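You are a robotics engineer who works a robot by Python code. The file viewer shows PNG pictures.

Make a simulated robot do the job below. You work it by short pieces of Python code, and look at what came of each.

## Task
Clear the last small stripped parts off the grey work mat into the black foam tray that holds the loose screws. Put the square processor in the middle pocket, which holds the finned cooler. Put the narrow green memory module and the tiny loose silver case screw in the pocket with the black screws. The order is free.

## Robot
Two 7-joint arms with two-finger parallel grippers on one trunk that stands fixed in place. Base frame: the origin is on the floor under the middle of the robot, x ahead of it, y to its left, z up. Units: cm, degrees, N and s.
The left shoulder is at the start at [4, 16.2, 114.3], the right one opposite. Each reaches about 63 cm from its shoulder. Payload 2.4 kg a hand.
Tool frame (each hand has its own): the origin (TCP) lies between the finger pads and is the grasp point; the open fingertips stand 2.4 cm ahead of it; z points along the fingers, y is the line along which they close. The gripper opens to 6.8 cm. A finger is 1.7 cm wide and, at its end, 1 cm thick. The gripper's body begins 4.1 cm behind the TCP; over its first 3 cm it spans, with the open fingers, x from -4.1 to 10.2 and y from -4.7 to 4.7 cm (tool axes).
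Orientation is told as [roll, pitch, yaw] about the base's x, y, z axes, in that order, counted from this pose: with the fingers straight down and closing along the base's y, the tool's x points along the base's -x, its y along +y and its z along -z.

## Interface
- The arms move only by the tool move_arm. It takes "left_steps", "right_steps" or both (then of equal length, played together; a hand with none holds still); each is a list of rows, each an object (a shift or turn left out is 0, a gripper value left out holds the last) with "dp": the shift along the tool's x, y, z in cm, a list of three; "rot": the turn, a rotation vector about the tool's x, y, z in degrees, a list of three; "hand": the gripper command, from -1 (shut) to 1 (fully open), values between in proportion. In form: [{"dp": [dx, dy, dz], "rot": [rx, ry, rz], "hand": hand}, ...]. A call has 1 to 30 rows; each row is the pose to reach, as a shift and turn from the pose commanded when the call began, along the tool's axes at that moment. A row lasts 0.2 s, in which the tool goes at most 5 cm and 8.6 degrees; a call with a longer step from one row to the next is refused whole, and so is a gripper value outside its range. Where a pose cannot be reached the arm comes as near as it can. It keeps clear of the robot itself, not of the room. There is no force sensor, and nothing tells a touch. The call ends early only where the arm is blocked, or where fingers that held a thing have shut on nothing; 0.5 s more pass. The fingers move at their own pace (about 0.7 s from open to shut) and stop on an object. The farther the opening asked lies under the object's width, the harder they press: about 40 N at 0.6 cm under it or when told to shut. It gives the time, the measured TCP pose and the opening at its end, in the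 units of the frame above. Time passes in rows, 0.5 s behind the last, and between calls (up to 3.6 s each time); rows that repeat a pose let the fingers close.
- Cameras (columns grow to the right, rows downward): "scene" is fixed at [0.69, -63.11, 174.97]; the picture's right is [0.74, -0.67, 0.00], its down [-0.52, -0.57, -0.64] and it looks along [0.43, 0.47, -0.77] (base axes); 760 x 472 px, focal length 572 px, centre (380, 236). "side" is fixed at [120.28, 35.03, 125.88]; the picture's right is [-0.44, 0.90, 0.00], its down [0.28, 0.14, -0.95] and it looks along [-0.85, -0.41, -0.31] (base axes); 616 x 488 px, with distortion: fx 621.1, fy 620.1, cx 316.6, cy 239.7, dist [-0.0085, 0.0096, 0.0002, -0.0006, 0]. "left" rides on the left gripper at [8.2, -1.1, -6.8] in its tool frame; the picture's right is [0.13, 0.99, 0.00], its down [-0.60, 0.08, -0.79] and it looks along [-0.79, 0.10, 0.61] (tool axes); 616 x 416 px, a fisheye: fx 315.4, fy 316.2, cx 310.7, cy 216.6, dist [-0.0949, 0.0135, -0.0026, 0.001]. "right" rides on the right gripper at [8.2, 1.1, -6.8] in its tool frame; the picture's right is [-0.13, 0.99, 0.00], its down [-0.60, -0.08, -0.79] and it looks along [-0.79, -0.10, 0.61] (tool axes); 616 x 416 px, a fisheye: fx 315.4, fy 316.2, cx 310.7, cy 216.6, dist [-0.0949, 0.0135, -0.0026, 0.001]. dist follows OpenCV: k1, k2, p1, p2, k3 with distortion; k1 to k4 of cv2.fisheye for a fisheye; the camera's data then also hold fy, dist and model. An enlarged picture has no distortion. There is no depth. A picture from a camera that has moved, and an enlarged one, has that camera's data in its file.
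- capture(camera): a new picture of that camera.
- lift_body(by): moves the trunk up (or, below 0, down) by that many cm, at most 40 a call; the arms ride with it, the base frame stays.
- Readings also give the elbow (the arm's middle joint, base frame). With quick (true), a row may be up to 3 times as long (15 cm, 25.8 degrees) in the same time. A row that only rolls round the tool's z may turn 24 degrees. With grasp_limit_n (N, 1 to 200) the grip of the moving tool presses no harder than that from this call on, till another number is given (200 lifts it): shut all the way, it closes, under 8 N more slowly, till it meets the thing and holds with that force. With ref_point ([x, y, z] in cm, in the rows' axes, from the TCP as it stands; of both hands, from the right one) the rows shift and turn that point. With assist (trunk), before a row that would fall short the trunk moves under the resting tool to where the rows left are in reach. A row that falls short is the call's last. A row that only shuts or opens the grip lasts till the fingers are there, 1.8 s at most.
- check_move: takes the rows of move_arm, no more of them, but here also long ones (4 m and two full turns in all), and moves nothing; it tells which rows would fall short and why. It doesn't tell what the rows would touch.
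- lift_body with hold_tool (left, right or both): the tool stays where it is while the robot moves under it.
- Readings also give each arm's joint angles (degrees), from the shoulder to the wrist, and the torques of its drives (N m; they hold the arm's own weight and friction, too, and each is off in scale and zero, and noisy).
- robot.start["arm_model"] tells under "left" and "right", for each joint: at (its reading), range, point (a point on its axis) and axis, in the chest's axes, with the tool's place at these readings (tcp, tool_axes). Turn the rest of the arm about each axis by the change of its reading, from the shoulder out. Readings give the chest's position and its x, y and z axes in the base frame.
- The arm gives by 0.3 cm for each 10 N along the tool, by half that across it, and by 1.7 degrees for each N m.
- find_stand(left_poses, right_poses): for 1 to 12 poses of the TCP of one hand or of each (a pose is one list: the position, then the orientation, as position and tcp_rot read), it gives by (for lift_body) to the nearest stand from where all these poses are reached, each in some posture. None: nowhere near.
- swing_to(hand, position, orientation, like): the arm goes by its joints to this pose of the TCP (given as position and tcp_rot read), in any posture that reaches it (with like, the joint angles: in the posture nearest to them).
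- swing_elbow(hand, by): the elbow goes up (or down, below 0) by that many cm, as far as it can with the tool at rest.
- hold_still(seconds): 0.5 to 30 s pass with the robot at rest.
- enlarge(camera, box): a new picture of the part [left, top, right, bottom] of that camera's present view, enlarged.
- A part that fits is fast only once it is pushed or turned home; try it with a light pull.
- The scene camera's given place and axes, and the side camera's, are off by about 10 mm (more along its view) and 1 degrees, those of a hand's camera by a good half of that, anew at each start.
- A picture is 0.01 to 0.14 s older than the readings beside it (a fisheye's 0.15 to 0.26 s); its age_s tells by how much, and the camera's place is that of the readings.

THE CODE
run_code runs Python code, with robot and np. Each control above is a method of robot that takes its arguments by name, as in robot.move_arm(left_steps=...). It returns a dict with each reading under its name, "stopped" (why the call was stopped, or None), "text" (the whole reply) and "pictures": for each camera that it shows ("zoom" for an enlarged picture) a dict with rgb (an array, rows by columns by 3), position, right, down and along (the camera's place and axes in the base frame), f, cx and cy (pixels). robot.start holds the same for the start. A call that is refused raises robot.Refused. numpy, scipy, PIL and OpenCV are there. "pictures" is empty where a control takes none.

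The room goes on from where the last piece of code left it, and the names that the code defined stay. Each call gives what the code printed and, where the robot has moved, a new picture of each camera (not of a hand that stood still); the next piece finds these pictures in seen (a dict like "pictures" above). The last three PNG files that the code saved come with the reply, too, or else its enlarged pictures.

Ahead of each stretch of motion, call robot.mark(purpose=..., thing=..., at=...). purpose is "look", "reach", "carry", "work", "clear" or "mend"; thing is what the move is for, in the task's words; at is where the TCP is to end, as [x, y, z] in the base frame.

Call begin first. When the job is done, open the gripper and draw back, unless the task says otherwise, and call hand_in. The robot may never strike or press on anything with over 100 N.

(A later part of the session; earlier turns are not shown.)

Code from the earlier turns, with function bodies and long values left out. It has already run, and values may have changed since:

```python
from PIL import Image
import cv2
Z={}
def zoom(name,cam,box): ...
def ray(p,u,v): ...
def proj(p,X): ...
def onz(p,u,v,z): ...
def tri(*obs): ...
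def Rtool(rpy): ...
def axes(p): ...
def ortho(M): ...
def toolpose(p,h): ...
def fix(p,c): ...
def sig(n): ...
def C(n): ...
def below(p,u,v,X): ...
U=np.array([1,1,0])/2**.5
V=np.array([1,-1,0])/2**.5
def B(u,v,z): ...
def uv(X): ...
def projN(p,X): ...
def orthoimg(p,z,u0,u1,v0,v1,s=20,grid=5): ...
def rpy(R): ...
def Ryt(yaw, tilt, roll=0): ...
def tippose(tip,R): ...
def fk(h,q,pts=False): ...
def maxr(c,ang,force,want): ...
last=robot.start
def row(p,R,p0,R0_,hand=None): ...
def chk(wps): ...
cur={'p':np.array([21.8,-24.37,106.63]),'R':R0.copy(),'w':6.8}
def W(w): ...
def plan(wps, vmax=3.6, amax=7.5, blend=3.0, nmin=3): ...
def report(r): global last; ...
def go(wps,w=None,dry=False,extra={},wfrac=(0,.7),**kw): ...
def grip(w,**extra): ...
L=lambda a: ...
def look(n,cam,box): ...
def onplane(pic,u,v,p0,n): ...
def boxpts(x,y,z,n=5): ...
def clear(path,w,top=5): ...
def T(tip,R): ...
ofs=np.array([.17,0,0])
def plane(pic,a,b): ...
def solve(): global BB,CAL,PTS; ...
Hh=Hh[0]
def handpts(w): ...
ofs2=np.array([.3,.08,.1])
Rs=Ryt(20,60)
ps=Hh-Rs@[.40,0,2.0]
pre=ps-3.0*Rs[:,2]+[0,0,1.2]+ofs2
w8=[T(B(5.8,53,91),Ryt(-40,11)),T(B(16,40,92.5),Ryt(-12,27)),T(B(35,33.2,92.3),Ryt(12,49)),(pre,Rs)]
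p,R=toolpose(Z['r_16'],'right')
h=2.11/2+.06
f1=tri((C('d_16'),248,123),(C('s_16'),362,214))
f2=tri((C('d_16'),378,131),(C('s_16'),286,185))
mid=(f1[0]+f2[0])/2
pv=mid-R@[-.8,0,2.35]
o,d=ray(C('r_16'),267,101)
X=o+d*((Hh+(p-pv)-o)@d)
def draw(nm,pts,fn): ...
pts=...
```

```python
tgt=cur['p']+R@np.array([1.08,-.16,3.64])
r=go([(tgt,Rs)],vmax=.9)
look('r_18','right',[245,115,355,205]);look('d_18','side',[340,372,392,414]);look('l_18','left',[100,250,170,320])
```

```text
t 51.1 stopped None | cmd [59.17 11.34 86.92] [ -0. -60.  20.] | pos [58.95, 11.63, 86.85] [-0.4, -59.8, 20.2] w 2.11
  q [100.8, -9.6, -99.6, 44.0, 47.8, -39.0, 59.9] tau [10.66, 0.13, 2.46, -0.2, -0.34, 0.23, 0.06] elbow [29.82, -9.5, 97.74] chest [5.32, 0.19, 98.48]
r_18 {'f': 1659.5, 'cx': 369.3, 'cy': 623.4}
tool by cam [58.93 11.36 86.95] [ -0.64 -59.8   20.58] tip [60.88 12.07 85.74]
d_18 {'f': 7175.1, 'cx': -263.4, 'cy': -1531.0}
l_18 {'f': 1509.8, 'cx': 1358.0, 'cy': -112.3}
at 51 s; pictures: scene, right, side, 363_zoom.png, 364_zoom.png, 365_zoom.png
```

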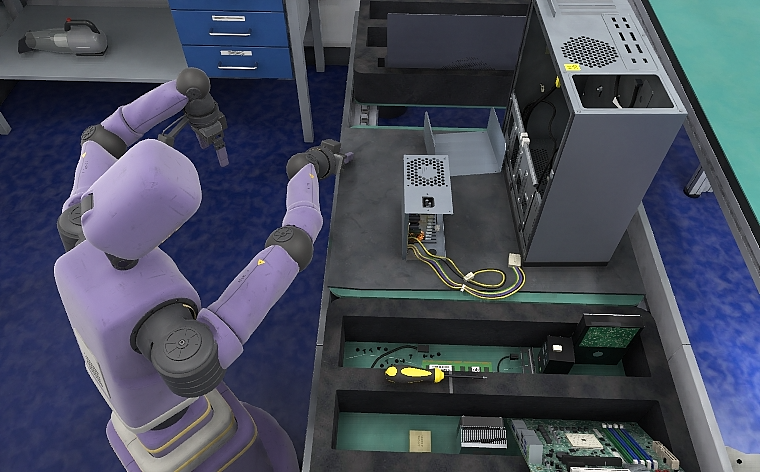

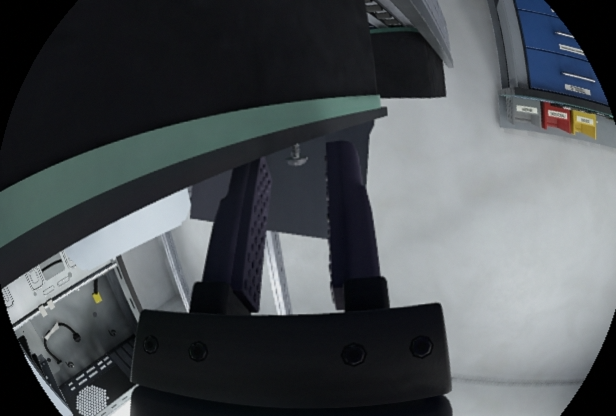

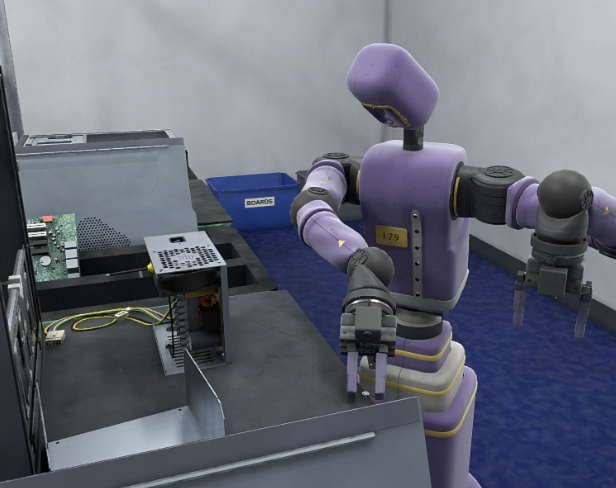

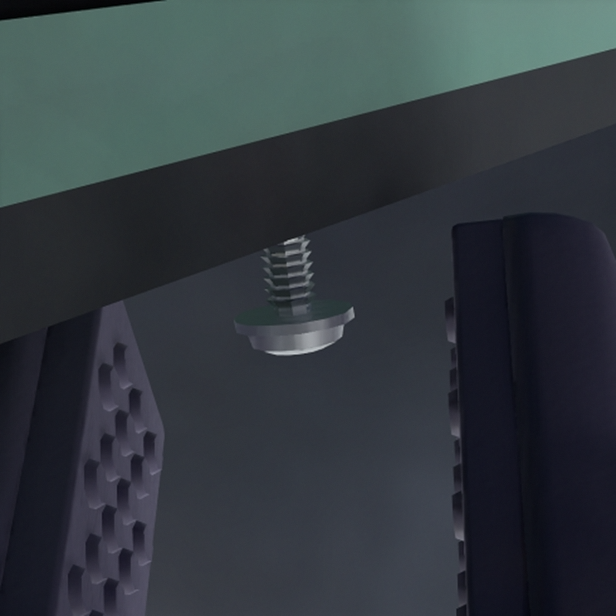

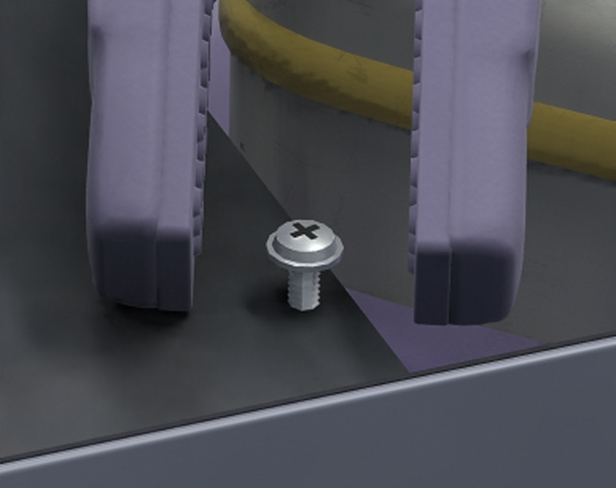

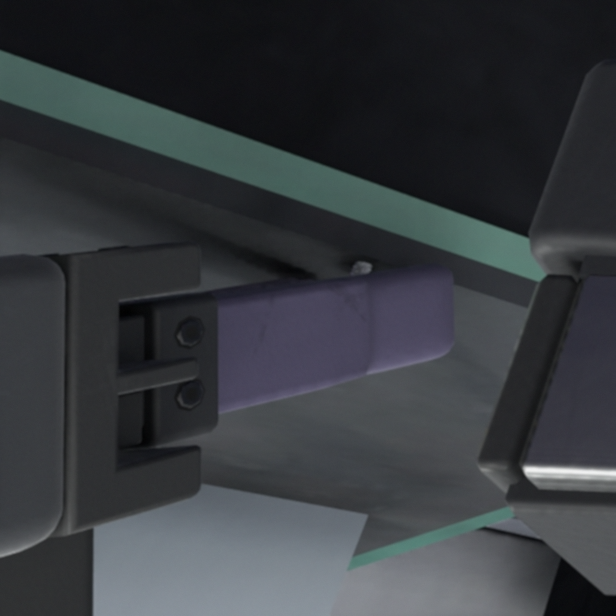

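```python
zoom('s_18','scene',[324,140,372,170])
p,R=toolpose(Z['r_18'],'right');R=Rs
pe=Hh-R@[.4,0,2.0]
pts=[pe+R@[x,y,z] for x in(-.8,.8) for y in(-1.14,1.14) for z in(2.35,)]+[Hh]
for X in pts:print([proj(C(n_),X).round(1) for n_ in('d_18','s_18','l_18')])
for xz in((.4,2.0),(.55,1.85),(.68,1.7),(.4,1.8),(.5,2.0)):
    pp,RR=toolpose(Z['r_18'],'right');a=proj(C('r_18'),pp+RR@[xz[0],-.4,xz[1]]);b=proj(C('r_18'),pp+RR@[xz[0],.4,xz[1]]);print(xz,a.round(1),b.round(1))
print(proj(C('r_18'),pp+RR@[.85,1.11,2.27]),proj(C('r_18'),pp+RR@[-.8,-1.13,2.38]))
```

```text
s_18 {'f': 8990.9, 'cx': 883.5, 'cy': 1510.4}
[array([190. , 213.3]), array([407.3, 200.1]), array([324.9, 356.9])]
[array([415.9, 224.8]), array([269.2, 150.1]), array([423.1, 348.6])]
[array([192. , 288.4]), array([383.9, 305.1]), array([324.5, 275. ])]
[array([414.3, 300. ]), array([246.6, 254.9]), array([422. , 265.6])]
[array([304.1, 244.6]), array([309.9, 257.7]), array([358.2, 293.3])]
(0.4, 2.0) [228.6 330.8] [350.7 319.7]
(0.55, 1.85) [222.8 329.2] [347.3 317.9]
(0.68, 1.7) [217.4 330. ] [344.2 318.5]
(0.4, 1.8) [226.8 352. ] [350.3 341. ]
(0.5, 2.0) [225.7 319.2] [348.6 307.9]
[453.63696483 226.66264778] [163.9142026  427.76946781]
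at 51 s; pictures: 367_zoom.png
```

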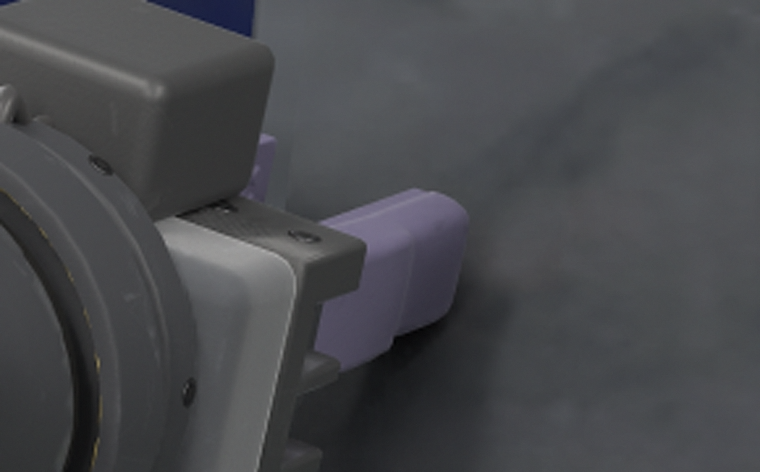

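```python
r=grip(0,grasp_limit_n=7)
look('r_19','right',[245,115,355,205]);look('d_19','side',[340,372,392,414])
```

```text
t 52.6 stopped None | cmd [59.17 11.34 86.92] [ -0. -60.  20.] | pos [59.04, 11.34, 86.94] [-0.3, -59.9, 20.1] w 0.66
  q [100.7, -9.4, -99.5, 44.2, 47.4, -38.8, 60.2] tau [8.82, -0.83, 2.15, -0.35, 0.02, 0.27, -0.01] elbow [29.3, -9.73, 97.66] chest [5.26, 0.16, 98.49]
r_19 {'f': 1659.5, 'cx': 369.3, 'cy': 623.4}
tool by cam [59.03 11.33 87.12] [ -0.3  -60.06  20.35] tip [60.99 12.04 85.92]
d_19 {'f': 7175.1, 'cx': -263.4, 'cy': -1531.0}
at 53 s; pictures: scene, right, side, 369_zoom.png, 370_zoom.png
```

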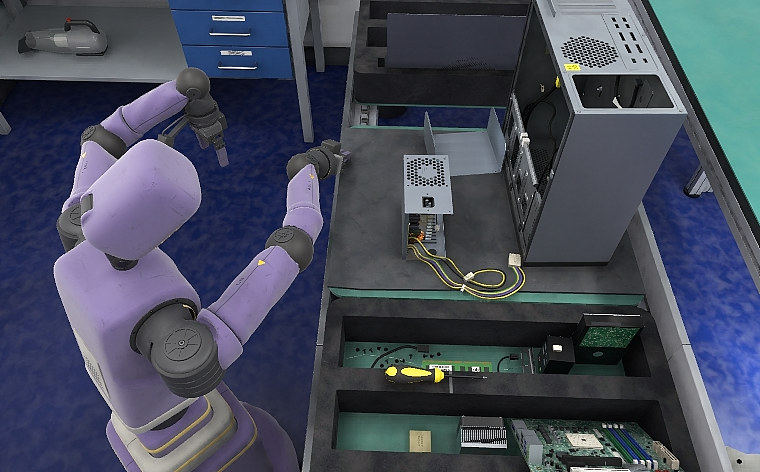

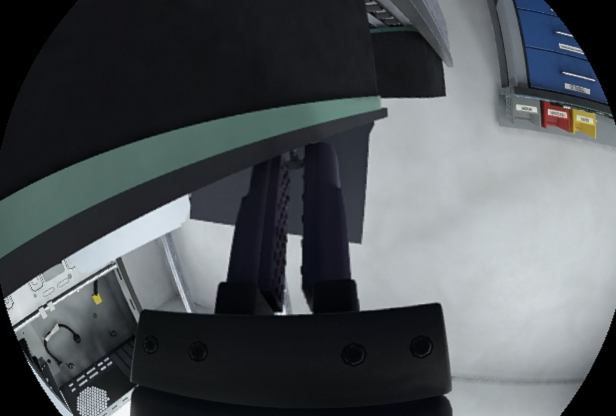

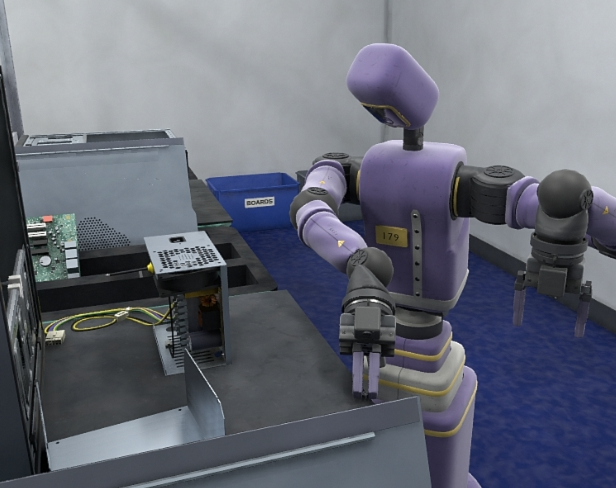

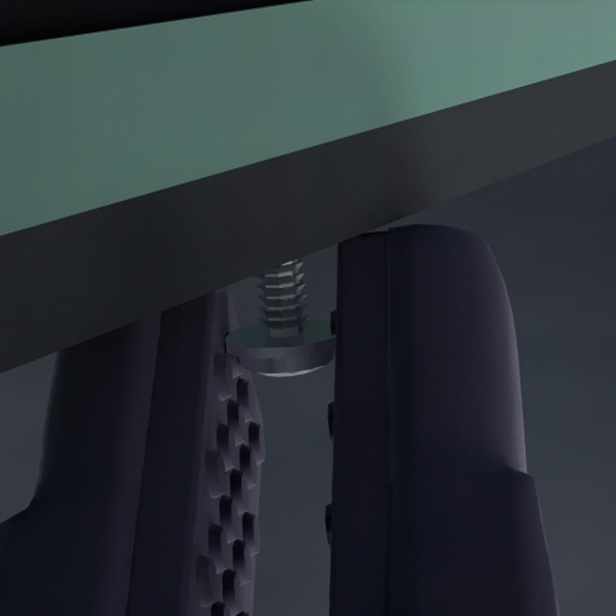

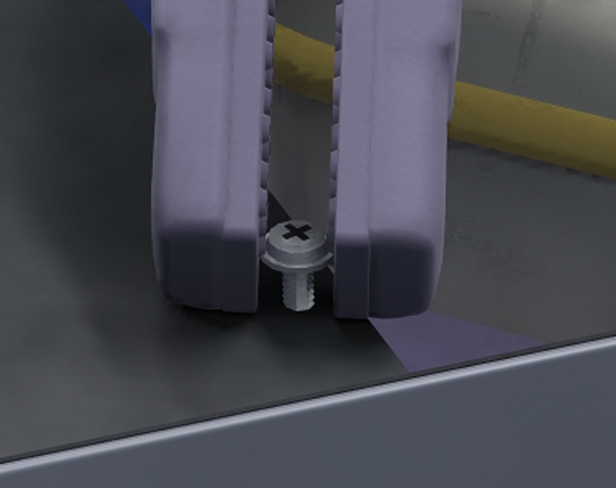

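```python
Rz=Ryt(-45,2)
w9=[T(B(49.6,34.0,89.3),Ryt(20,57)),T(B(36,36,92),Ryt(11,42)),T(B(16,42,91.5),Ryt(-20,18)),T(B(5.0,50.5,90.5)+ofs,Rz),T(B(5.0,50.6,84.5)+ofs,Rz)]
path=go(w9,dry=True,vmax=2.9,amax=6.5);clear(path,.7,8)
H=handpts(.7);mn=[]
for p_,R_ in path:
    X=p_+H['cam']@R_.T;m=(X@V>33.0)&(X@U>12)
    mn.append(X[m,2].min() if m.any() else 99)
print(np.round(mn,1))
if min(mn)>86.5:
    robot.mark(purpose='carry',thing='tiny loose silver case screw',at=L(T(B(4.9,50.7,74.5),Rz)[0]))
    r=go(w9,vmax=2.9,amax=6.5)
    look('r_20','right',[130,0,470,260]);look('r_20b','right',[245,115,355,205]);look('s_20','scene',[310,240,600,440])
```

```text
22 rows every row is in reach
22 rows [(('finger', 'mat'), (0.69, 0)), (('cam', 'mat'), (1.78, 0)), (('finger', 'cables'), (2.98, 16)), (('body', 'mat'), (3.0, 0)), (('slider', 'mat'), (3.26, 0)), (('bracket', 'mat'), (3.32, 0)), (('finger', 'driver'), (3.37, 21)), (('finger', 'div1'), (3.53, 21))]
[99.  99.  99.  99.  99.  99.  99.  99.  99.  99.  99.  95.1 95.2 95.7
 95.8 96.2 99.  99.  99.  99.  99.  99. ]
t 58.1 stopped None | cmd [ 39.43 -32.18  86.9 ] [ -0.  -2. -45.] | pos [39.37, -32.33, 86.87] [-0.3, -1.9, -44.8] w 0.62
  q [117.8, 69.1, -99.4, 91.4, 94.3, -95.6, 66.7] tau [6.44, -2.15, 3.77, -0.4, 0.07, 0.01, 0.0] elbow [17.04, -37.77, 101.2] chest [5.15, 0.1, 98.52]
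r_20 {'f': 360.7, 'cx': 336.9, 'cy': 480.0}
tool by cam [ 39.35 -32.23  87.01] [ -0.21  -1.89 -44.61] tip [ 39.4  -32.29  84.61]
r_20b {'f': 1659.5, 'cx': 369.3, 'cy': 623.4}
tool by cam [ 39.35 -32.23  87.01] [ -0.21  -1.89 -44.61] tip [ 39.4  -32.29  84.61]
s_20 {'f': 1348.6, 'cx': 203.0, 'cy': -9.4}
at 58 s; pictures: scene, right, side, 375_zoom.png, 376_zoom.png, 377_zoom.png
```

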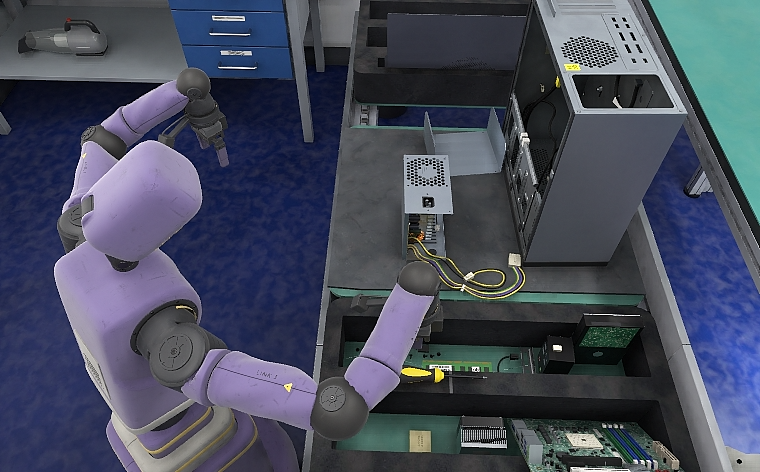

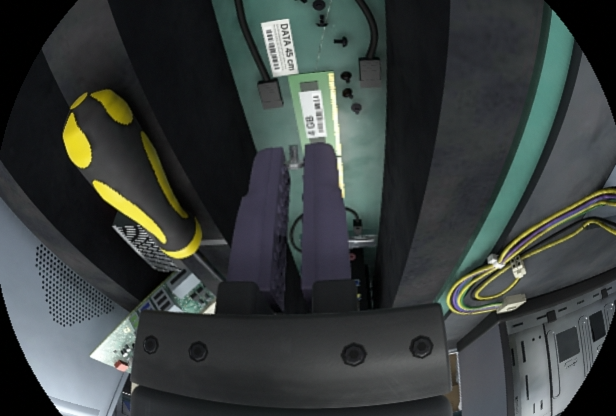

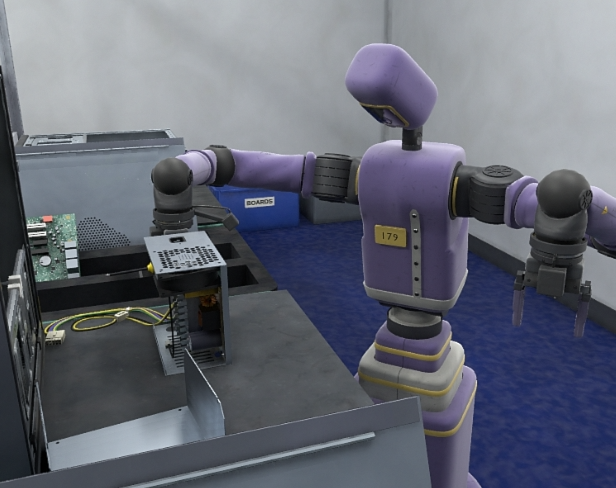

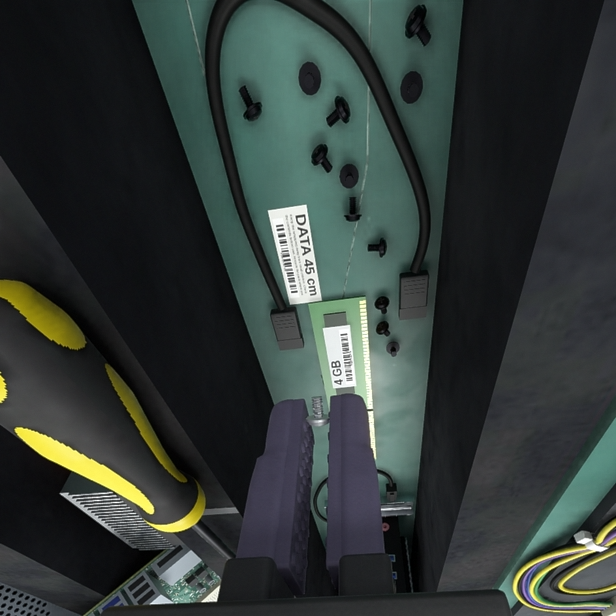

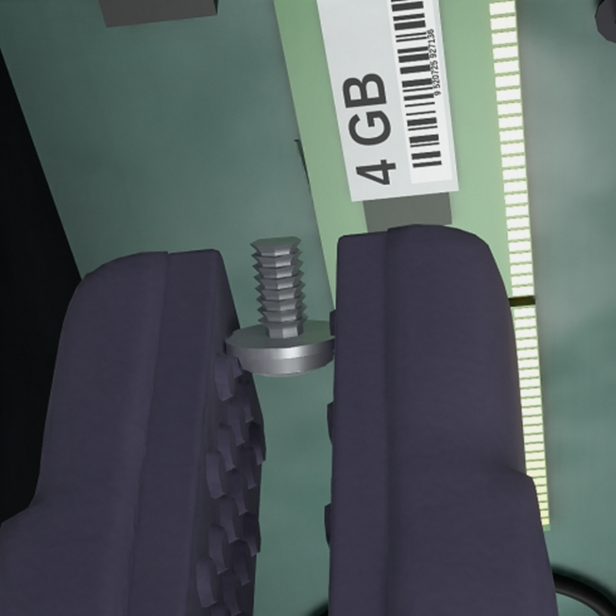

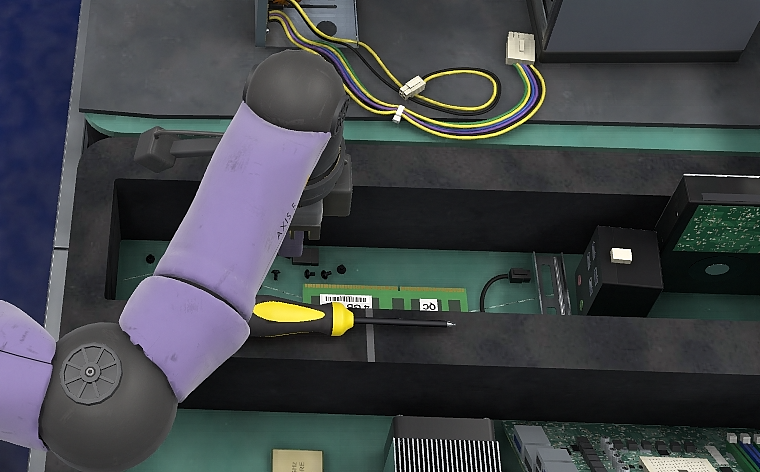

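```python
c=C('r_20')
print('walls',[uv(onz(c,u,v,74.33))[:2] for u,v in((134,0),(463,0))],'black screw',uv(onz(c,368,248,74.45)),uv(onz(c,353,221,74.6)),'ram end',uv(onz(c,309,304,74.55)),'cable',uv(onz(c,272,270,74.55)))
w10=[T(B(4.95,50.75,74.5)+[.12,0,0],Rz)]
clear(go(w10,dry=True,vmax=1.5),1.5,6)
r=go(w10,vmax=1.5)
look('r_21','right',[190,40,400,230])
```

```text
walls [array([ 0.1 , 42.41]), array([10.19, 43.59])] black screw [ 6.95 50.12 74.45] [ 6.36 48.93 74.6 ] ram end [ 3.8  52.35 74.55] cable [ 2.33 50.51 74.55]
9 rows every row is in reach
9 rows [(('finger', 'floor'), (0.14, 8)), (('body', 'div1'), (1.33, 8)), (('wrist', 'driver'), (1.33, 8)), (('body', 'driver'), (1.43, 8)), (('body', 'wallmat'), (1.56, 5)), (('cam', 'wallmat'), (1.96, 5))]
t 60.4 stopped None | cmd [ 39.45 -32.33  76.9 ] [ -0.  -2. -45.] | pos [39.35, -32.41, 76.87] [-0.3, -1.9, -44.7] w 0.62
  q [102.7, 69.5, -103.0, 91.7, 88.4, -78.0, 67.2] tau [6.5, 0.25, 3.65, -0.21, 0.04, 0.07, -0.02] elbow [17.51, -37.32, 98.24] chest [5.15, 0.1, 98.52]
r_21 {'f': 743.3, 'cx': 359.8, 'cy': 553.7}
tool by cam [ 39.19 -32.44  76.92] [ -0.22  -1.86 -44.59] tip [ 39.24 -32.51  74.52]
at 60 s; pictures: scene, right, side, 382_zoom.png
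```

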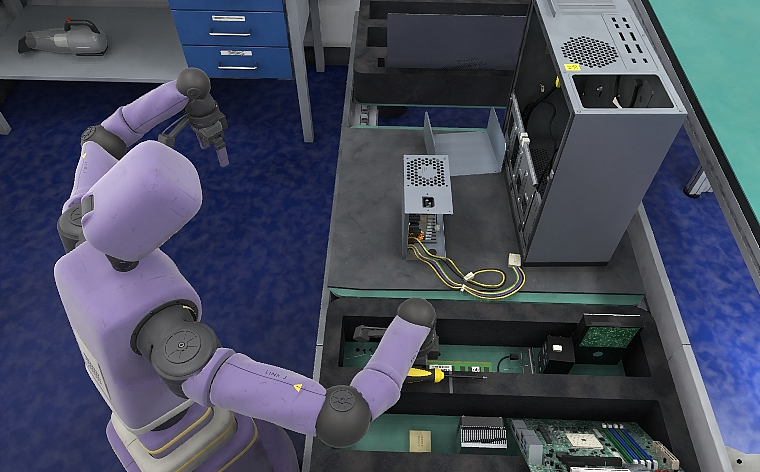

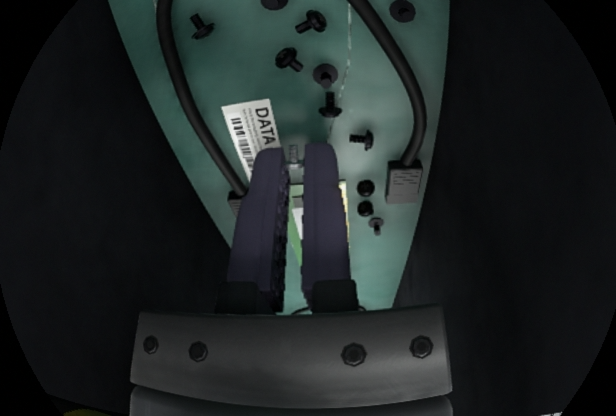

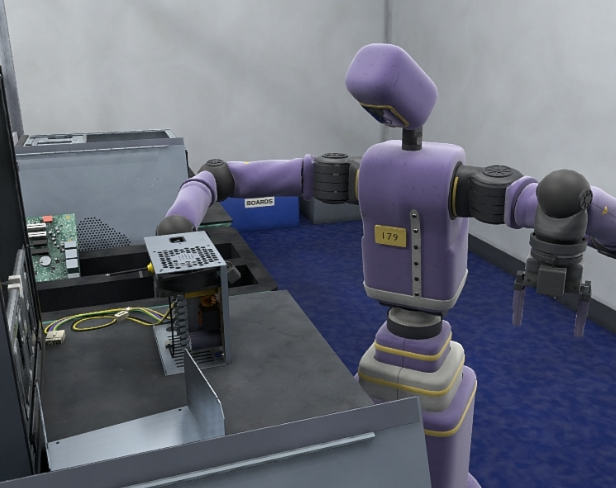

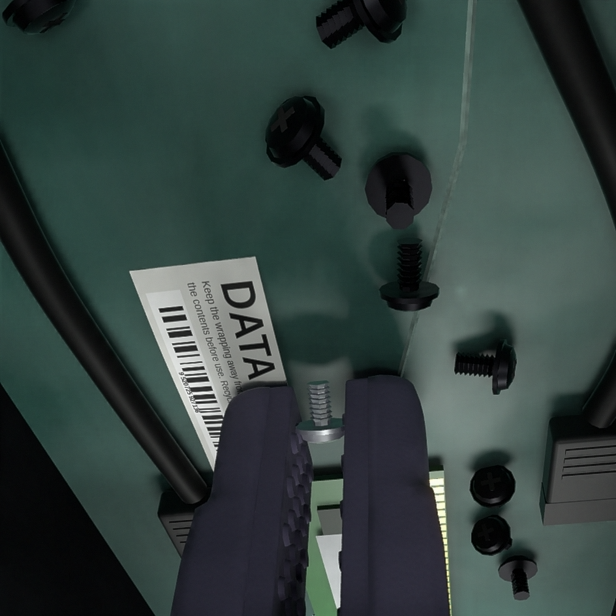

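```python
endp=T(B(4.0,45,93.5),Ryt(-42,4))
robot.mark(purpose='clear',thing='tiny loose silver case screw',at=L(endp[0]))
r=grip(1.6)
look('r_22','right',[190,40,400,230])
w11=[T(B(4.95,50.75,87.5)+[.12,0,0],Rz),endp]
path=go(w11,dry=True,vmax=2.6);clear(path,1.6,6);print([round(p_[2]-2.4,1) for p_,_ in path])
```

```text
t 60.9 stopped None | cmd [ 39.45 -32.33  76.9 ] [ -0.  -2. -45.] | pos [39.32, -32.46, 76.89] [-0.3, -1.8, -44.7] w 1.64
  q [102.8, 69.5, -103.0, 91.6, 88.5, -78.1, 67.1] tau [7.09, -0.11, 3.7, -0.06, 0.06, -0.01, 0.01] elbow [17.49, -37.61, 98.04] chest [5.15, 0.09, 98.52]
r_22 {'f': 743.3, 'cx': 359.8, 'cy': 553.7}
tool by cam [ 39.16 -32.49  76.93] [ -0.25  -1.81 -44.6 ] tip [ 39.21 -32.55  74.53]
11 rows every row is in reach
11 rows [(('finger', 'floor'), (0.74, 0)), (('body', 'div1'), (1.33, 0)), (('wrist', 'driver'), (1.33, 0)), (('body', 'driver'), (1.43, 0)), (('body', 'wallmat'), (1.59, 1)), (('cam', 'wallmat'), (1.99, 1))]
[np.float64(75.1), np.float64(76.9), np.float64(79.3), np.float64(81.7), np.float64(84.0), np.float64(86.3), np.float64(88.3), np.float64(90.1), np.float64(91.8), np.float64(93.1), np.float64(93.5)]
at 61 s; pictures: scene, right, side, 385_zoom.png
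```

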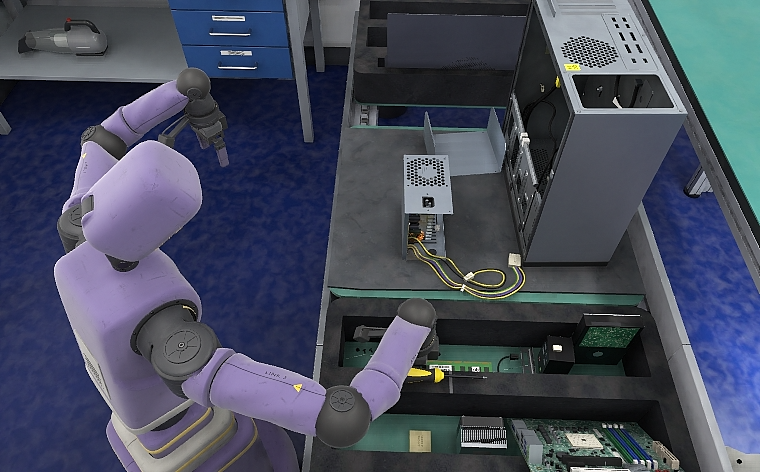

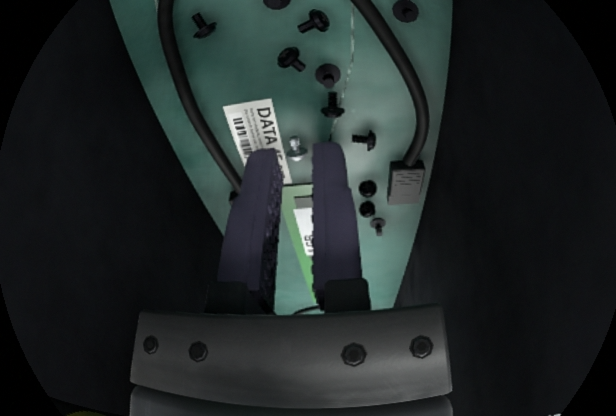

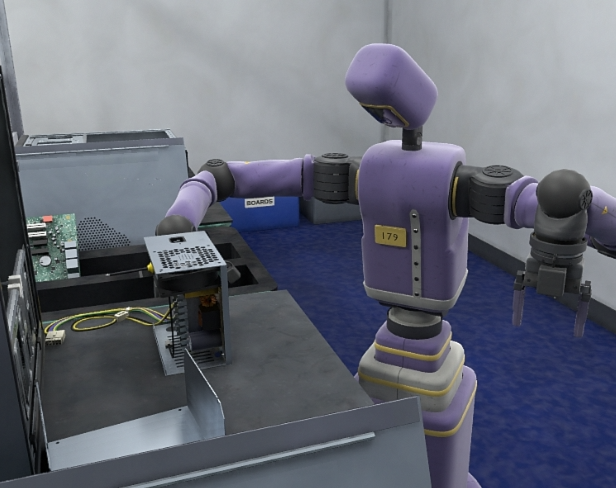

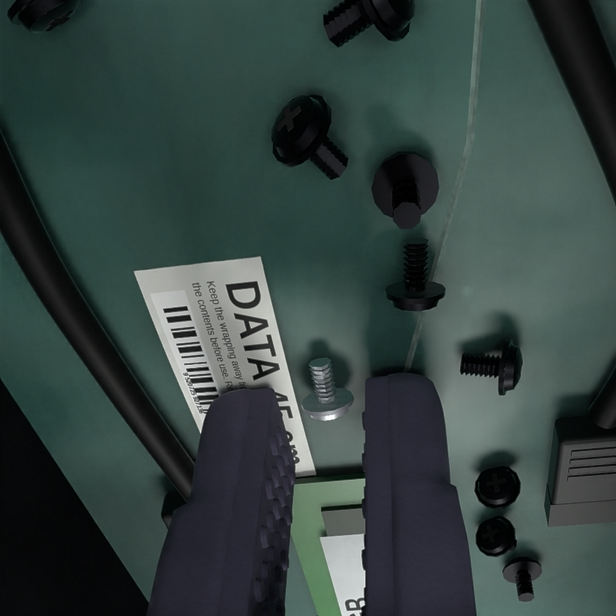

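```python
endp=T(B(4.5,42.5,95),Ryt(-43,2))
robot.mark(purpose='clear',thing='tiny loose silver case screw',at=L(endp[0]))
w11=[T(B(4.95,50.75,87.5)+[.12,0,0],Rz),endp]
r=go(w11,w=6.8,wfrac=(.68,1),vmax=2.6)
look('r_23','right',[150,0,400,200]);look('s_23','scene',[310,290,600,472]);look('s_24','scene',[300,90,660,320])
```

```text
t 63.8 stopped None | cmd [ 33.17 -26.81  97.4 ] [  0.  -2. -43.] | pos [32.99, -26.88, 97.56] [-0.1, -2.0, -43.1] w 6.8
  q [134.6, 69.5, -91.9, 106.7, 108.8, -114.4, 83.8] tau [5.2, -3.24, 3.2, -1.05, 0.09, -0.02, -0.03] elbow [15.49, -37.72, 104.12] chest [5.13, 0.11, 98.5]
r_23 {'f': 529.4, 'cx': 414.5, 'cy': 600.4}
tool by cam [ 32.94 -26.88  97.43] [ -0.07  -2.08 -43.07] tip [ 33.01 -26.94  95.03]
s_23 {'f': 1482.0, 'cx': 185.5, 'cy': -140.0}
s_24 {'f': 1172.7, 'cx': 174.8, 'cy': 299.6}
at 64 s; pictures: scene, right, side, 390_zoom.png, 391_zoom.png, 392_zoom.png
```

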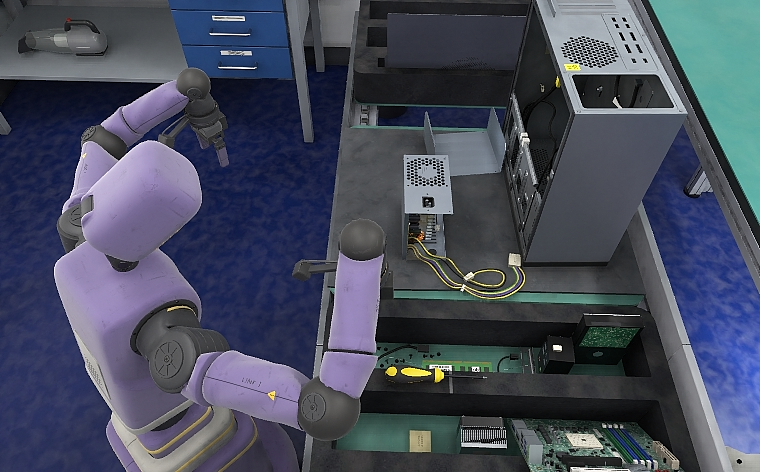

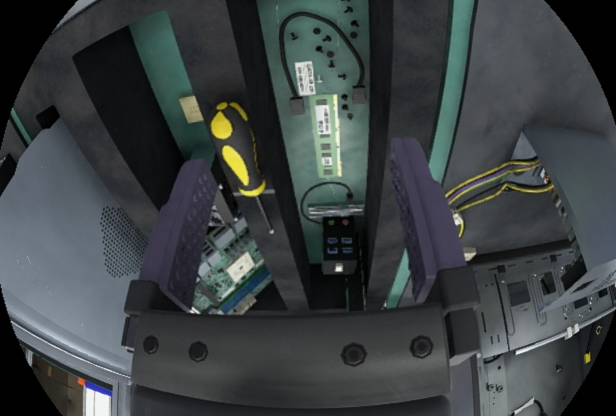

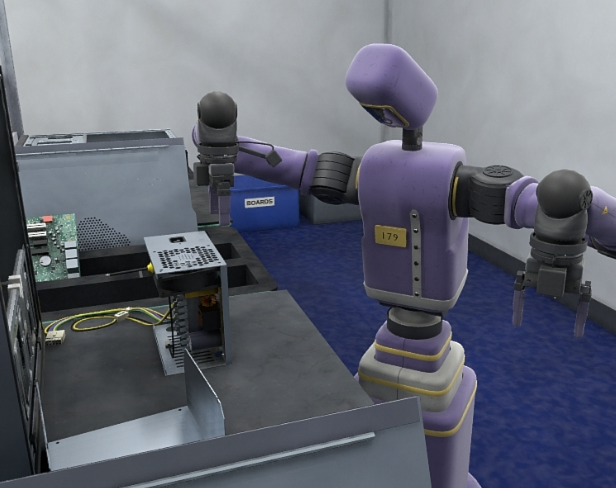

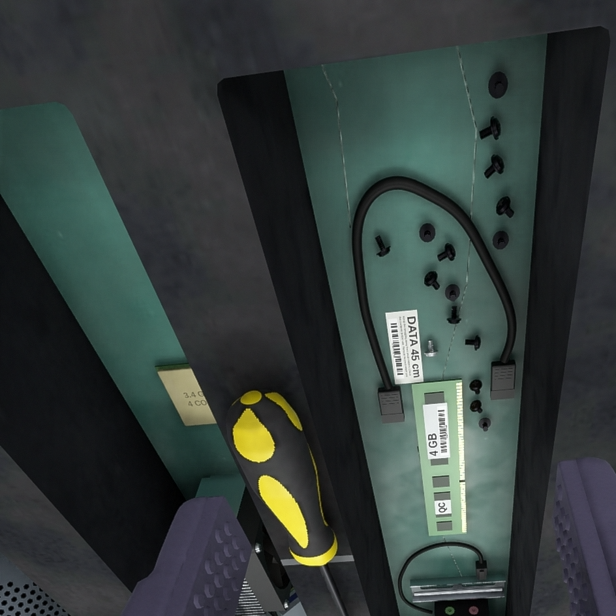

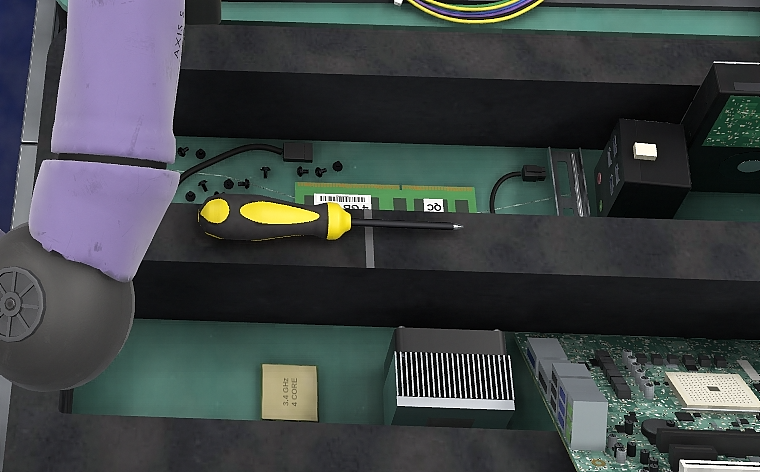

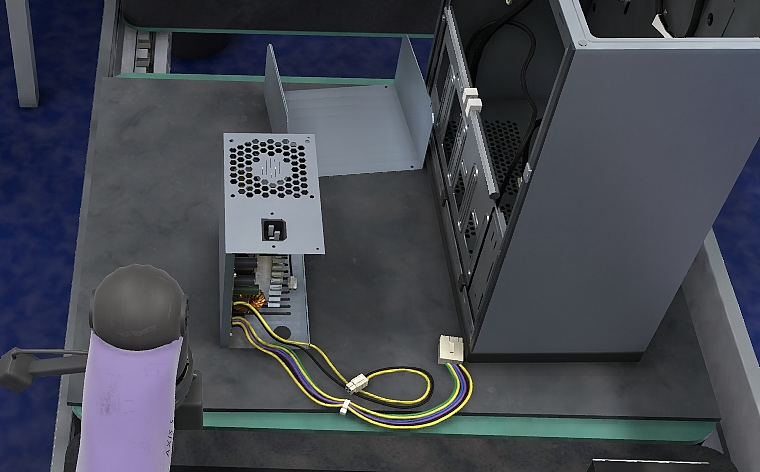

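Request:
hand_in()

```text
Handed in.
```

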